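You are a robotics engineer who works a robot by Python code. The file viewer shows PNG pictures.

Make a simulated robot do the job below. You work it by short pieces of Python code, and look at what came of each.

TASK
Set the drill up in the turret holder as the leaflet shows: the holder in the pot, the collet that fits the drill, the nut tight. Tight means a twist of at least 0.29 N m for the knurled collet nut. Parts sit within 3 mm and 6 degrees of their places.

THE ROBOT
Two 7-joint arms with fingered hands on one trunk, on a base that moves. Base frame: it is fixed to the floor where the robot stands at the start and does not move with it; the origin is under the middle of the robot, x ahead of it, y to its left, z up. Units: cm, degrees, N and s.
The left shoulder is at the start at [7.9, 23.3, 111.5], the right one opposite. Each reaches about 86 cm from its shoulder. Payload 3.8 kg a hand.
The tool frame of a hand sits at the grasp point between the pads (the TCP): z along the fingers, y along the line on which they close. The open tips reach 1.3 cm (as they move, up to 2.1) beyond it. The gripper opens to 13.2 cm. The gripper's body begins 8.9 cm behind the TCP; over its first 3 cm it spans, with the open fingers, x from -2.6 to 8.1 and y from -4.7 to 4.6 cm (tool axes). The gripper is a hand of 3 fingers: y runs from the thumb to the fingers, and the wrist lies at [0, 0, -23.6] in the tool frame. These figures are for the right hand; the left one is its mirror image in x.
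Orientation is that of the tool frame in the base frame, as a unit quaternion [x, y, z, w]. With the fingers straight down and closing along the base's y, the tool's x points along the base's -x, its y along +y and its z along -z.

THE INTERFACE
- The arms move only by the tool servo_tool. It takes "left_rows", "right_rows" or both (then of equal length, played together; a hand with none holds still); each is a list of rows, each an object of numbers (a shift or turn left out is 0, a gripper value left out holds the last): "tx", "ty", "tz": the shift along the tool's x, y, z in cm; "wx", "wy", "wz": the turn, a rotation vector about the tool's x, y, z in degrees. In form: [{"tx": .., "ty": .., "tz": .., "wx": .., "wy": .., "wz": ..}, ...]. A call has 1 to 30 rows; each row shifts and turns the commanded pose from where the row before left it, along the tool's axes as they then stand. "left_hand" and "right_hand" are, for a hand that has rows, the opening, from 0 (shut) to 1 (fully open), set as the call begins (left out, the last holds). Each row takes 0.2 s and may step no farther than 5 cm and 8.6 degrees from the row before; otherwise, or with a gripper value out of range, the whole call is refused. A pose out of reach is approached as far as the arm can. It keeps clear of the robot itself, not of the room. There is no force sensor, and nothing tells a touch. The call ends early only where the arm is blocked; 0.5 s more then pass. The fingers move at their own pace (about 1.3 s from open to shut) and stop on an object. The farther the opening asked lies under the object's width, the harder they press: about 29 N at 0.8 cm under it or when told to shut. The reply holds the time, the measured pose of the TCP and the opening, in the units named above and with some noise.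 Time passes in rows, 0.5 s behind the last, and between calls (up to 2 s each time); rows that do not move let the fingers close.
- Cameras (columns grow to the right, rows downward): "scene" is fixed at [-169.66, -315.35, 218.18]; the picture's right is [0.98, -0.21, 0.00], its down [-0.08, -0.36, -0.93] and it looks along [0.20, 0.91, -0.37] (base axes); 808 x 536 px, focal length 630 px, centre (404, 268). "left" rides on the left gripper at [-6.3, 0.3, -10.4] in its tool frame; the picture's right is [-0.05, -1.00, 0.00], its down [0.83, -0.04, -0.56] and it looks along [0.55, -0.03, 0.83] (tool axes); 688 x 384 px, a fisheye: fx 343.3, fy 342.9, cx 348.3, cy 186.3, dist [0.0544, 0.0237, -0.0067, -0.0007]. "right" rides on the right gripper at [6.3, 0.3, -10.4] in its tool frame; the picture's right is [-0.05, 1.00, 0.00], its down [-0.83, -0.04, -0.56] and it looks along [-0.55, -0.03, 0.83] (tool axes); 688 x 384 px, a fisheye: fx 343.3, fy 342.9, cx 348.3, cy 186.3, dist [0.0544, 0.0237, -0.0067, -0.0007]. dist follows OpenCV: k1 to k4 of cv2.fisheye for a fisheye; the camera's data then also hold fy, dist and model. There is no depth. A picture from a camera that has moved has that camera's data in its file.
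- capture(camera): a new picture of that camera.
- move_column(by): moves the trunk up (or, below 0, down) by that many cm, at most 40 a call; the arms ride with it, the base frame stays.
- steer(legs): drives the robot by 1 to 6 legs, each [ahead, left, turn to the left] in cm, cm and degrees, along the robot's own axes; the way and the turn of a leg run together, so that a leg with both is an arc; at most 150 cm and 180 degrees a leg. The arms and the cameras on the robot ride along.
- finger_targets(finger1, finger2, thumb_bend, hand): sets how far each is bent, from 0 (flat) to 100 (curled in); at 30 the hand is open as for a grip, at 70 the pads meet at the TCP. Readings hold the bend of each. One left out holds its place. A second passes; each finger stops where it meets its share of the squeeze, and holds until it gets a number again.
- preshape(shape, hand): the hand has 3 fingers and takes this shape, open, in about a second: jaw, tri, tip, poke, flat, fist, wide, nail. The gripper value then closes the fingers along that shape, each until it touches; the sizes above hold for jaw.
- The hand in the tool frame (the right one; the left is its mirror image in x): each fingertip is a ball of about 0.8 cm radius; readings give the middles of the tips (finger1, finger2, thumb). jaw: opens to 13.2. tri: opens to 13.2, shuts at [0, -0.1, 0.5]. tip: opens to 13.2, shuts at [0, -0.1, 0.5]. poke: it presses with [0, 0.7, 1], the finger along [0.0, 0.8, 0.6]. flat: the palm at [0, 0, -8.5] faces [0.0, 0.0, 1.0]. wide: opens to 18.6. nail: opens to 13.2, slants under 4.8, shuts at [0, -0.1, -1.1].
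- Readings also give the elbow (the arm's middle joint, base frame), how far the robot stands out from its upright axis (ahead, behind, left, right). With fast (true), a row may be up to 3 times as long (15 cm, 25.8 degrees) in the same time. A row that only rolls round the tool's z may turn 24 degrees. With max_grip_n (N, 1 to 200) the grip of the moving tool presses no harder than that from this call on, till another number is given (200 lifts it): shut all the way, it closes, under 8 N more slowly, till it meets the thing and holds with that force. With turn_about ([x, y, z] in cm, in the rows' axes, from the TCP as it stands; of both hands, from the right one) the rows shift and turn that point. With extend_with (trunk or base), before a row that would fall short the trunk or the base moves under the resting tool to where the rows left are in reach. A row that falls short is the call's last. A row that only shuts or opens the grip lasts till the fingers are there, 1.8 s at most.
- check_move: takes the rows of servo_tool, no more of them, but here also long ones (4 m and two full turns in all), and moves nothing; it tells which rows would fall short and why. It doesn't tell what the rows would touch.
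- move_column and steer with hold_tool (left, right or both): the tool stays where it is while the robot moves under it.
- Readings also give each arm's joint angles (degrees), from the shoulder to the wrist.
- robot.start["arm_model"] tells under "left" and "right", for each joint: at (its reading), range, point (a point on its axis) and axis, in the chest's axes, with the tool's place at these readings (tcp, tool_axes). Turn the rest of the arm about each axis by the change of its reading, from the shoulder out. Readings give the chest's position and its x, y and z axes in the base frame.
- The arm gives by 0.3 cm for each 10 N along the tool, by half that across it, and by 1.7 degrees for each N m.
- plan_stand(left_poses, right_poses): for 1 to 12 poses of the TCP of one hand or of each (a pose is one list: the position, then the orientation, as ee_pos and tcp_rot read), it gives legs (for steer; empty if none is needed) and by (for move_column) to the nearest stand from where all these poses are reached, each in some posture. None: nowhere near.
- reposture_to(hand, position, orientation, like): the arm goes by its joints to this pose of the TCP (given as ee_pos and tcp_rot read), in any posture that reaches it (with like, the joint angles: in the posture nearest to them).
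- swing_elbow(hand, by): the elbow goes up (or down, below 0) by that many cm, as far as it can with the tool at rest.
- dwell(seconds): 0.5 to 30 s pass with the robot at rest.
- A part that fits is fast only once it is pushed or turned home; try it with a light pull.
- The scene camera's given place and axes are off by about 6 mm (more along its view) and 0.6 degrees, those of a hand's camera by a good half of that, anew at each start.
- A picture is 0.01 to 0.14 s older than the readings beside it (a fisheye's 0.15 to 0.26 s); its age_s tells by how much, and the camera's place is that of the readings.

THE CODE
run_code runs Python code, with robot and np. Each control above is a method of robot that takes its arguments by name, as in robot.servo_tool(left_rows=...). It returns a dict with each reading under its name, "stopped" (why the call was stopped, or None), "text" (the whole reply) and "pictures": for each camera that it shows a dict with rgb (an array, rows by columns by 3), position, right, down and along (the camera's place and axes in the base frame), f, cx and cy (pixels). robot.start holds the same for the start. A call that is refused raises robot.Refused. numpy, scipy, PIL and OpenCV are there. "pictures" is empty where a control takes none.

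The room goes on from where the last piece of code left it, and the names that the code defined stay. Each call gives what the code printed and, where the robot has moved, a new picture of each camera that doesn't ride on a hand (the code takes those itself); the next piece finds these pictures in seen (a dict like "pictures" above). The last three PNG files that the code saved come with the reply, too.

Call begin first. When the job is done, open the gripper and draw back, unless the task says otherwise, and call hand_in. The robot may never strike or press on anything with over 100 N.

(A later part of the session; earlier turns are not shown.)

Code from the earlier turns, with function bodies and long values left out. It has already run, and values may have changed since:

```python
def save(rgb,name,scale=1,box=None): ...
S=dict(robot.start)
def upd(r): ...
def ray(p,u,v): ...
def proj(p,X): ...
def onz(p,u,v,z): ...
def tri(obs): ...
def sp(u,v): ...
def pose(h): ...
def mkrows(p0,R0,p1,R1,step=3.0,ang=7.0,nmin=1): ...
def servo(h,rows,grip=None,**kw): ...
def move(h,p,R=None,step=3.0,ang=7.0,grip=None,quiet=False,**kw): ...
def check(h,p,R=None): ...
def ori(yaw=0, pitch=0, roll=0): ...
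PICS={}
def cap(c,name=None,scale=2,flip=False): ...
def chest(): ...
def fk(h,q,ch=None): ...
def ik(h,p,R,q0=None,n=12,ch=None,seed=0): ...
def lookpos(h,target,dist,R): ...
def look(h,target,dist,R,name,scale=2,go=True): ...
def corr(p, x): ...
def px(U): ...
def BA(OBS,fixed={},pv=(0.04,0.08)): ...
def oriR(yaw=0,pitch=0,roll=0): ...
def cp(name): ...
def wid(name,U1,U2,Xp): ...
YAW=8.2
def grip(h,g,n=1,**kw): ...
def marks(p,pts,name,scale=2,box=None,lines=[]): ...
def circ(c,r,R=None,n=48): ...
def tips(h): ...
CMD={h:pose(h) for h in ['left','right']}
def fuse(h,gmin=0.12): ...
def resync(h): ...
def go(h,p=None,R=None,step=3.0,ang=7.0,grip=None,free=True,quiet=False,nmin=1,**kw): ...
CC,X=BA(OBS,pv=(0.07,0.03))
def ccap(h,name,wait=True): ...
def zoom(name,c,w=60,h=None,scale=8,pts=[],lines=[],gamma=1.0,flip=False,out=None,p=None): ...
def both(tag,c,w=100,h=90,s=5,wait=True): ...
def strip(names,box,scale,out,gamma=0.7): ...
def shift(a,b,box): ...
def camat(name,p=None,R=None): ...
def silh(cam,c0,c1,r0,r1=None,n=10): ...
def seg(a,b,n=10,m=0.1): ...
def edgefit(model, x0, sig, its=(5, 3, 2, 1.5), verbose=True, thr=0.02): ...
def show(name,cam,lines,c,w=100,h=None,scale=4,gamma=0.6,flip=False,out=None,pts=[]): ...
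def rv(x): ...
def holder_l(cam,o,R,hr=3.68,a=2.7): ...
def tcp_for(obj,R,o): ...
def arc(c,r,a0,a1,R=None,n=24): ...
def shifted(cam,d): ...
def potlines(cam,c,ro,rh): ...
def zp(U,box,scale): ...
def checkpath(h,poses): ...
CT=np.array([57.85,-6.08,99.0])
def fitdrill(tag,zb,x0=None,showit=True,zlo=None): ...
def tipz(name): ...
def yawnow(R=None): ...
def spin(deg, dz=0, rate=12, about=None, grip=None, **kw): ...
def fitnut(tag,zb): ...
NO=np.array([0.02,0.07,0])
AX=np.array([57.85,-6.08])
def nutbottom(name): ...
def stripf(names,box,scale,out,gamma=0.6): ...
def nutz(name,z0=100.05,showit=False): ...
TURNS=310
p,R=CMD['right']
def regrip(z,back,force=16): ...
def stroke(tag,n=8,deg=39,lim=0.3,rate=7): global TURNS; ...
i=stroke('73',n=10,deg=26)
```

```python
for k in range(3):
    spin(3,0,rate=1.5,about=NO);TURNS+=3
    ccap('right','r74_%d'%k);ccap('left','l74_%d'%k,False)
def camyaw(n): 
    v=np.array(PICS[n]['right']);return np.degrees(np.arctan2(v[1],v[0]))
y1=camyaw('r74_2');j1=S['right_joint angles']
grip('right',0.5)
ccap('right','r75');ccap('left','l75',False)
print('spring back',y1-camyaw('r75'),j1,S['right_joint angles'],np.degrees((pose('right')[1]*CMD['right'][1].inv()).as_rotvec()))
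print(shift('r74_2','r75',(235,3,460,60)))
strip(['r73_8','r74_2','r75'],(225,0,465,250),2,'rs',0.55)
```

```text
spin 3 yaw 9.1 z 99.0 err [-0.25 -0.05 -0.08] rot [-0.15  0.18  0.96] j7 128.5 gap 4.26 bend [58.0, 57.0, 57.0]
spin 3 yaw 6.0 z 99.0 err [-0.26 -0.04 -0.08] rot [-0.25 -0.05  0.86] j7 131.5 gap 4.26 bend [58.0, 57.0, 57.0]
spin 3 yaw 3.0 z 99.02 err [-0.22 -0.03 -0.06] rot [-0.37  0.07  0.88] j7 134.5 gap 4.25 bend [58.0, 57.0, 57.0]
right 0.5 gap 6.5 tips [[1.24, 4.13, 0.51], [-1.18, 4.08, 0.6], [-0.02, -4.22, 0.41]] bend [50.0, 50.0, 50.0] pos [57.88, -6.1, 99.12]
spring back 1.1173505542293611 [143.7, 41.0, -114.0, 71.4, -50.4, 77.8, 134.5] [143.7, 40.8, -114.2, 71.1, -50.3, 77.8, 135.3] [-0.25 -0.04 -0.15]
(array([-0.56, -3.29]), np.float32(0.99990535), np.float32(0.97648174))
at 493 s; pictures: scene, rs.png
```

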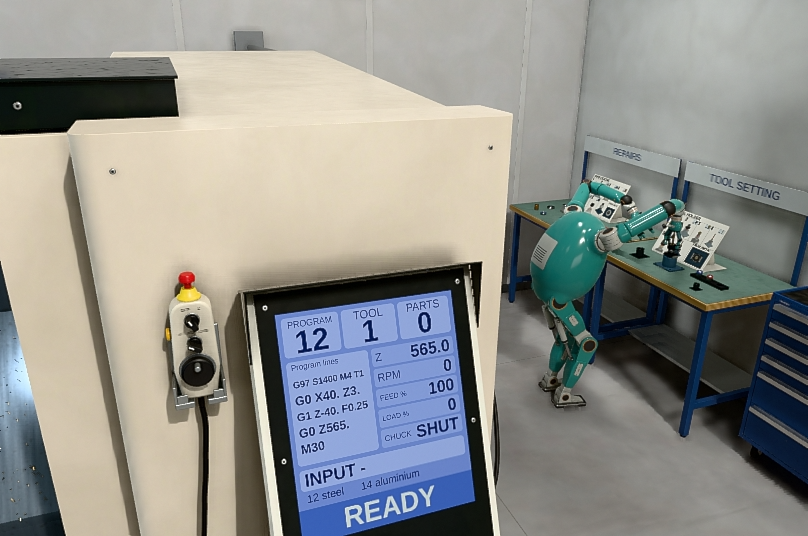

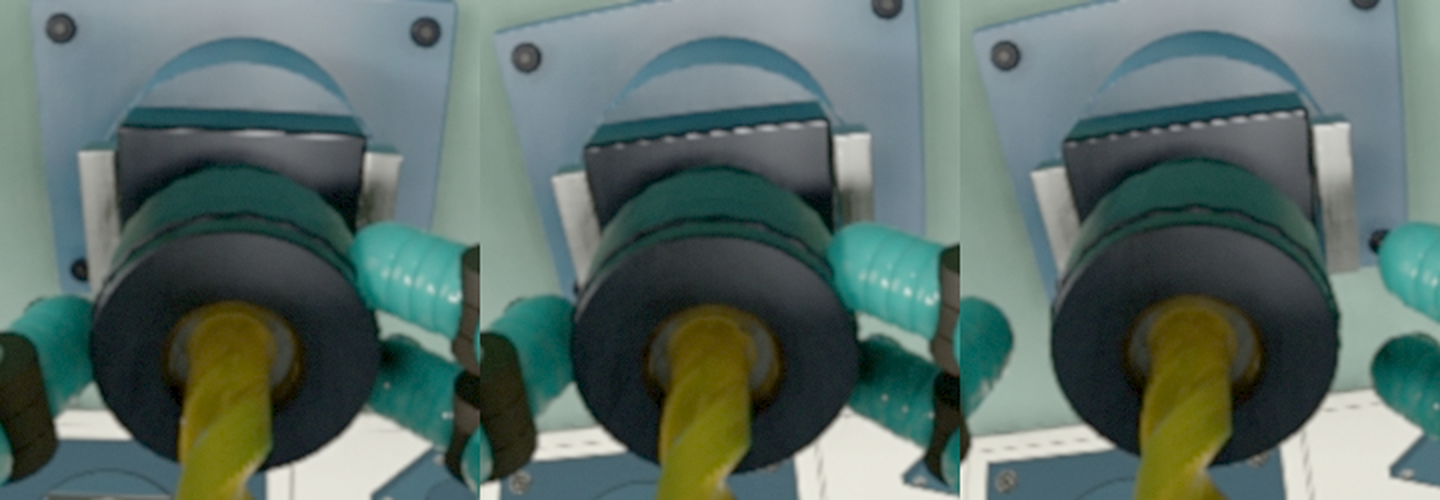

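```python
spin(-60,rate=12,about=NO)
go('right',[*CMD['right'][0][:2],99.2],free=False)
grip('right',0.0,n=6)
def lag(): return np.degrees((pose('right')[1]*CMD['right'][1].inv()).as_rotvec())[2]
l0=lag();print('base',l0)
for k in range(5):
    spin(1.5,0,rate=0.5,about=NO);print('lag',lag()-l0,'Nm',(lag()-l0)/1.7)
    if lag()-l0>0.8: break
ccap('right','r76');y1=camyaw('r76')
grip('right',0.62)
ccap('right','r77');print('spring back',y1-camyaw('r77'))
```

```text
spin -60 yaw 61.8 z 99.13 err [-0.06  0.01  0.05] rot [-0.22 -0.04 -0.35] j7 78.7 gap 6.53 bend [50.0, 50.0, 50.0]
right at [58.02 -5.99 99.17] err [ 0.1   0.11 -0.03] rot [-0.22 -0.04 -0.35] gap 6.53
right 0.0 gap 4.39 tips [[1.21, 3.0, 0.52], [-1.19, 2.91, 0.47], [0.02, -3.1, 0.39]] bend [57.0, 57.0, 56.0] pos [58.11, -6.06, 99.21]
base -0.24929626702142882
spin 1.5 yaw 60.8 z 99.21 err [0.18 0.04 0.01] rot [0.12 0.29 0.17] j7 79.3 gap 4.39 bend [57.0, 57.0, 56.0]
lag 0.4196369149598565 Nm 0.24684524409403324
spin 1.5 yaw 59.5 z 99.22 err [0.19 0.05 0.02] rot [0.07 0.13 0.39] j7 80.6 gap 4.39 bend [57.0, 57.0, 56.0]
lag 0.6408637752557382 Nm 0.37697869132690487
spin 1.5 yaw 58.3 z 99.23 err [0.22 0.06 0.03] rot [-0.07 -0.08  0.71] j7 81.8 gap 4.39 bend [57.0, 57.0, 56.0]
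lag 0.9605774518731884 Nm 0.565045559925405
right 0.62 gap 8.06 tips [[1.18, 4.81, 0.56], [-1.2, 4.92, 0.68], [0.03, -4.99, 0.35]] bend [45.0, 45.0, 46.0] pos [57.99, -6.07, 99.23]
spring back 0.9077708004491285
at 504 s; pictures: scene
```

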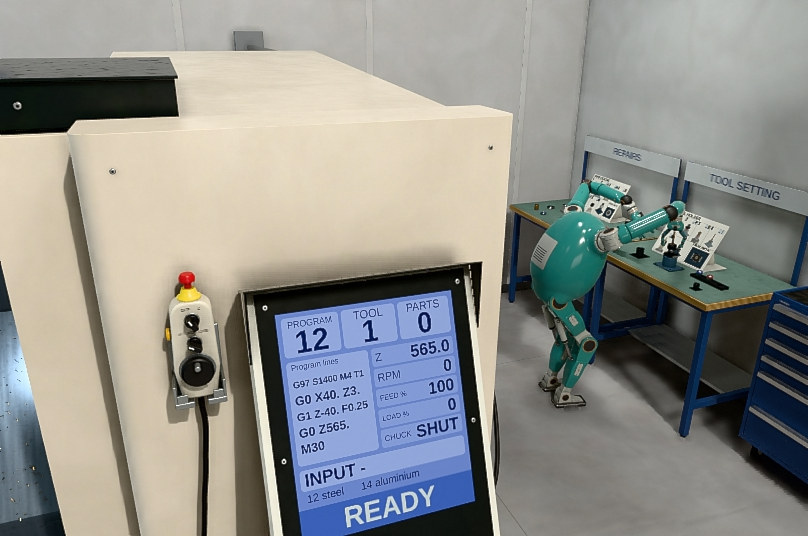

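```python
go('right',[57.85,-6.08,112],step=1.5,free=False)
resync('right')
go('right',[57,-9,113],oriR(YAW-60,0))
Rv=oriR(YAW,30);pv_=lookpos('right',[*AX,99],27,Rv);print(pv_)
go('right',pv_,Rv)
ccap('right','r78');ccap('left','l78',False)
c=cp('r78')
marks(c,[X[k] for k in ['A','B','C','D','Bl','Rr','s1','s2','a','b','c','d','q1','q3']],'r78')
show('r78',c,[],[*AX,94],90,90,5,gamma=0.55)
show('l78',cp('l78'),[],CT+[0,0,-1],90,140,3.6,flip=True)
```

```text
right at [ 57.91  -5.95 112.05] err [0.06 0.13 0.05] rot [-0.12  0.02 -0.21] gap 8.06
right at [ 57.01  -9.13 112.99] err [ 0.01 -0.13 -0.01] rot [ 0.16 -0.2   0.1 ] gap 8.06
[ 59.4   -6.32 113.78]
right at [ 59.32  -6.32 113.67] err [-0.08 -0.   -0.11] rot [-0.12  0.25 -0.27] gap 8.06
r78z box (257, 89, 437, 269) scale 5
l78z box (254, 33, 434, 313) scale 3.6
at 511 s; pictures: scene, r78.png, r78z.png, l78z.png
```

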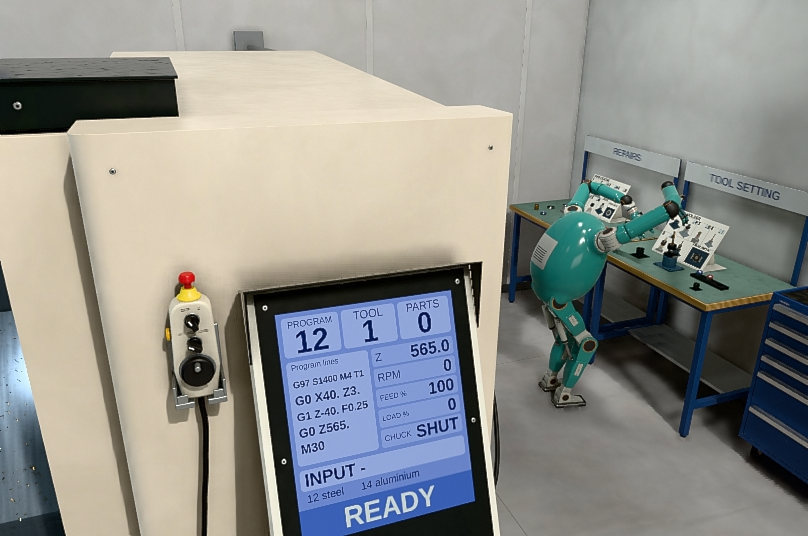

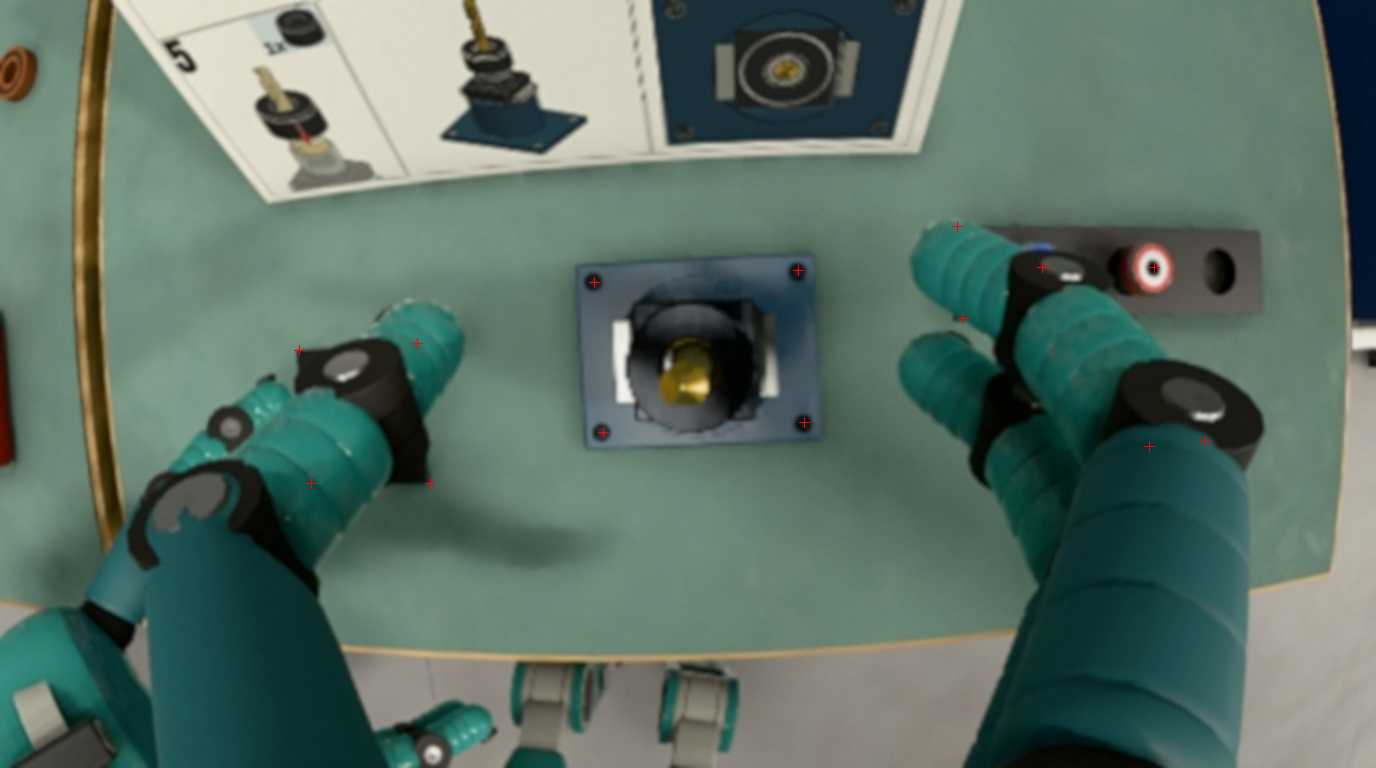

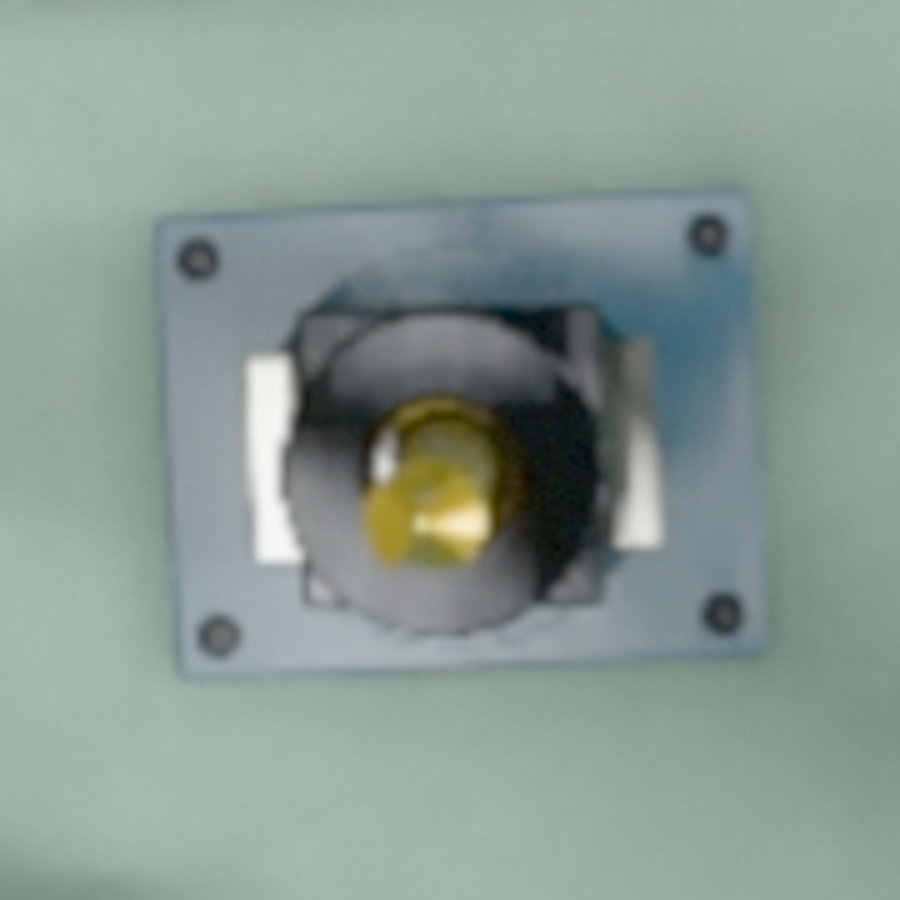

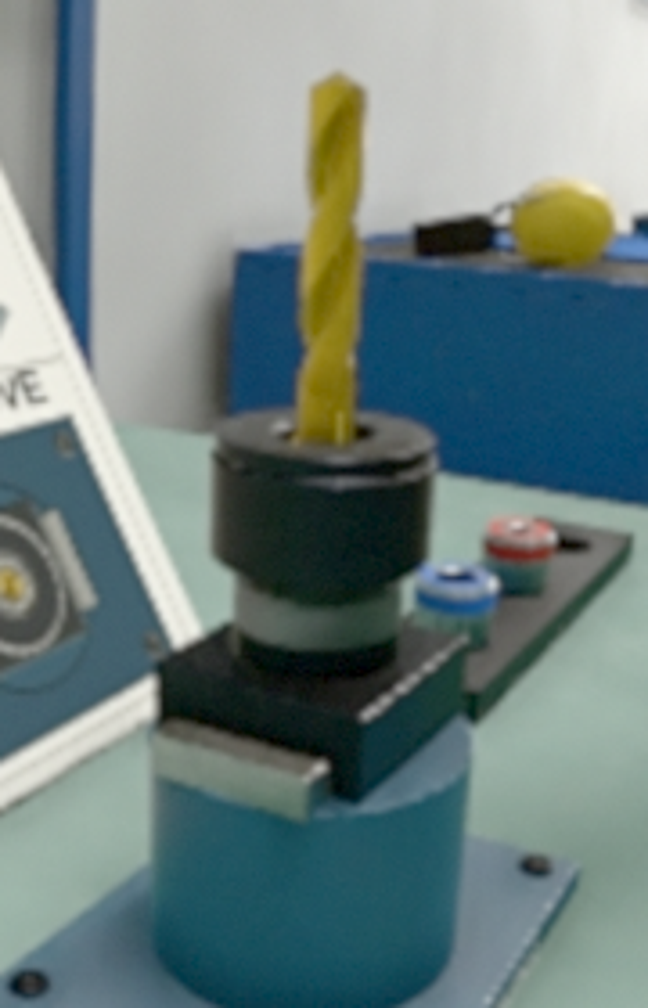

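```python
go('right',[50,-28,114],oriR(0,20),grip=1.0)
go('left',[44,14,109],oriR(-50,42),grip=1.0)
ccap('left','l79');ccap('right','r79',False)
save(PICS['l79']['rgb'][::-1,::-1],'l79.png',2)
marks(cp('r79'),[X[k] for k in ['A','B','C','D','Bl','Rr','s1','s2','s3','s4','q1','q3']],'r79')
print(tipz('l53'),S['left_finger_gap'],S['right_finger_gap'])
```

```text
right at [ 50.06 -27.74 114.22] err [0.06 0.26 0.22] rot [ 0.23 -0.15  0.04] gap 13.13
left at [ 44.01  13.9  108.86] err [ 0.01 -0.1  -0.14] rot [-0.03 -0.13  0.09] gap 13.14
109.97999999999901 13.14 13.13
at 515 s; pictures: scene, l79.png, r79.png
```

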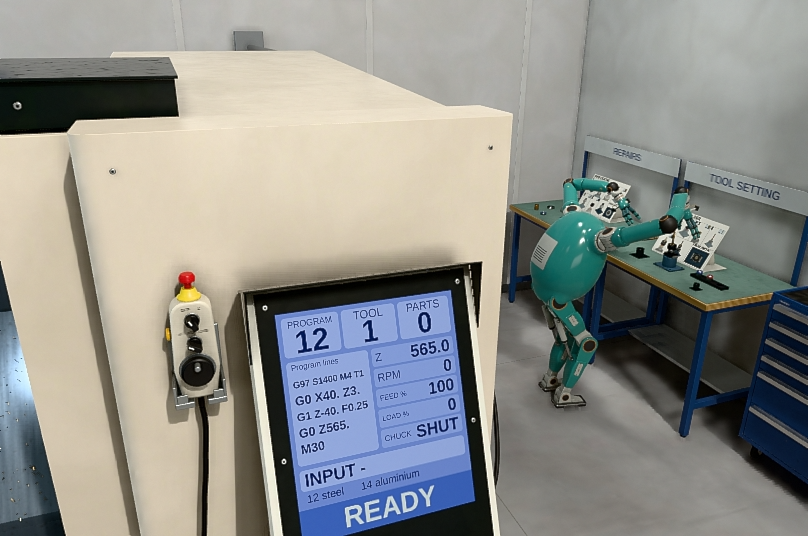

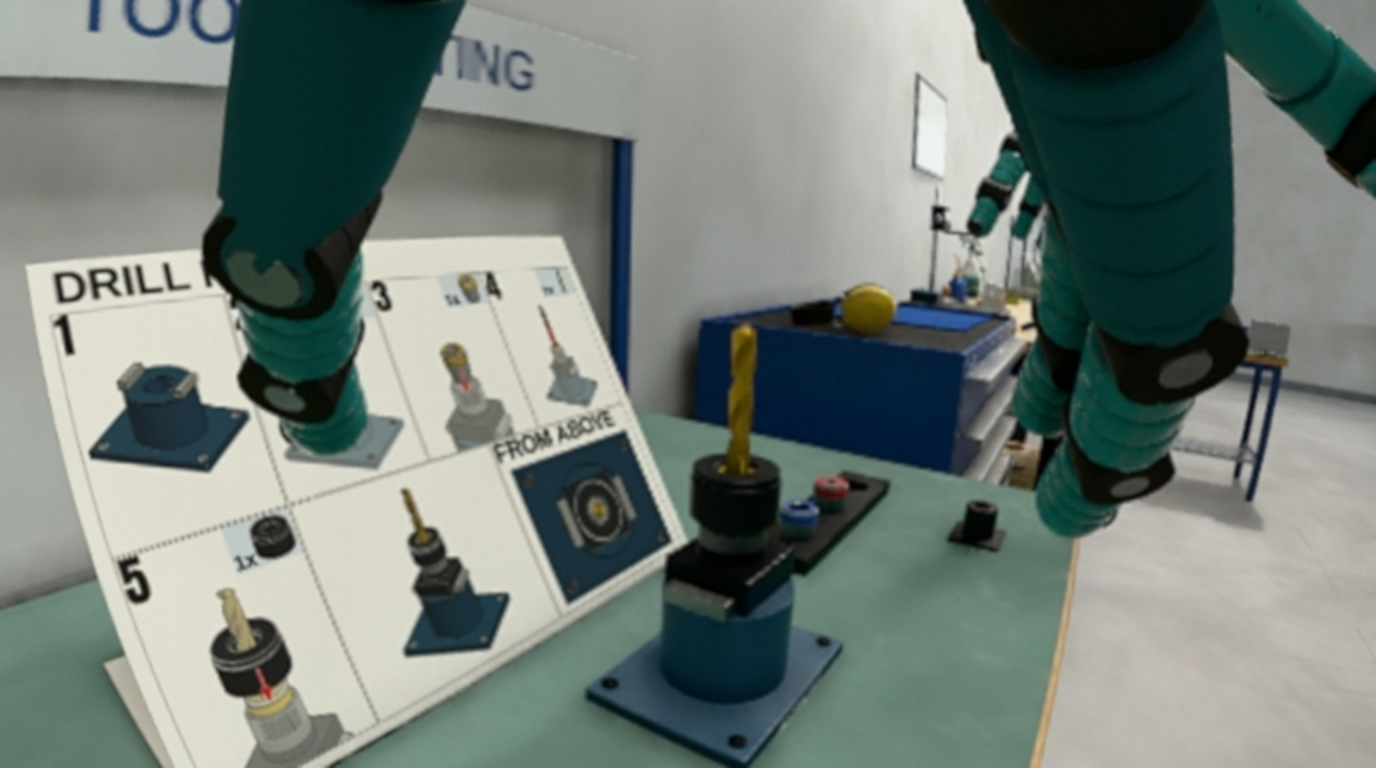

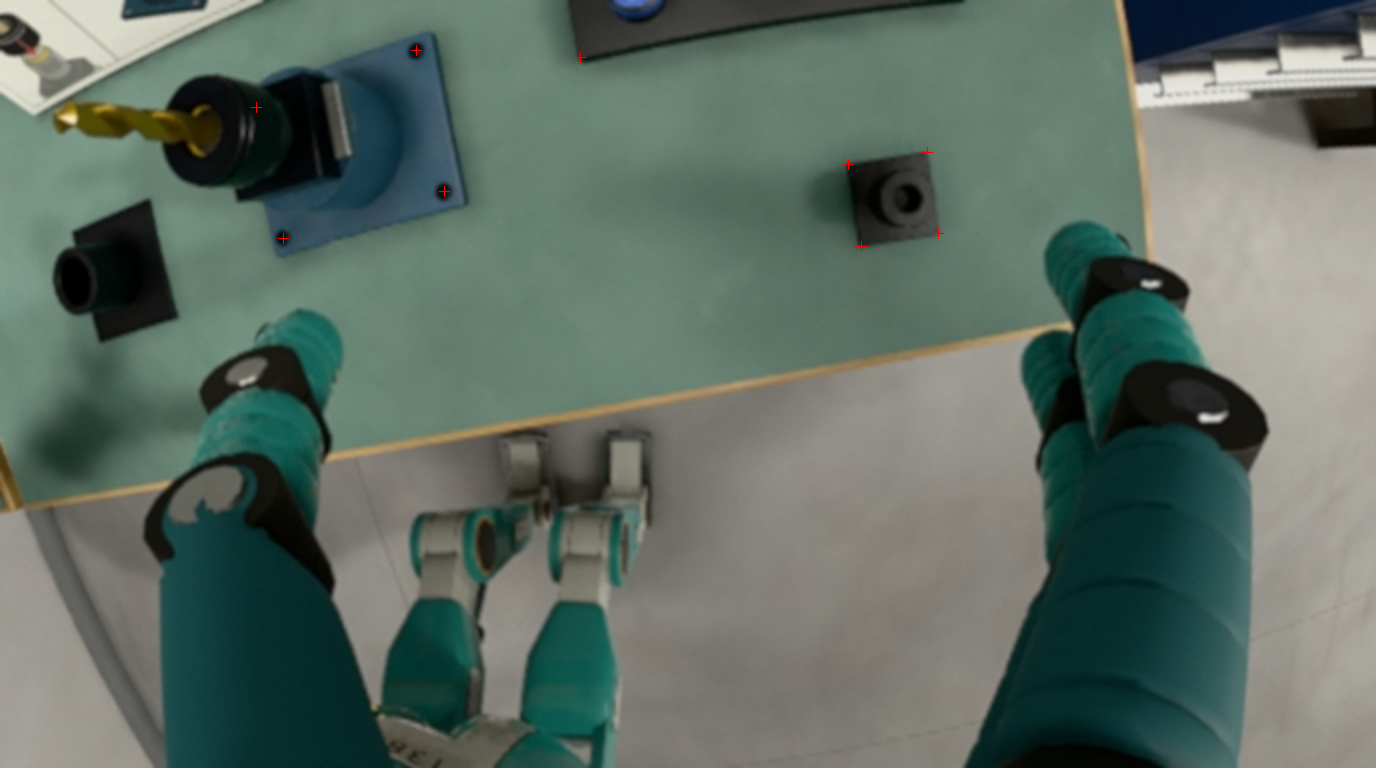

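Request:
hand_in()

```text
Handed in.
```

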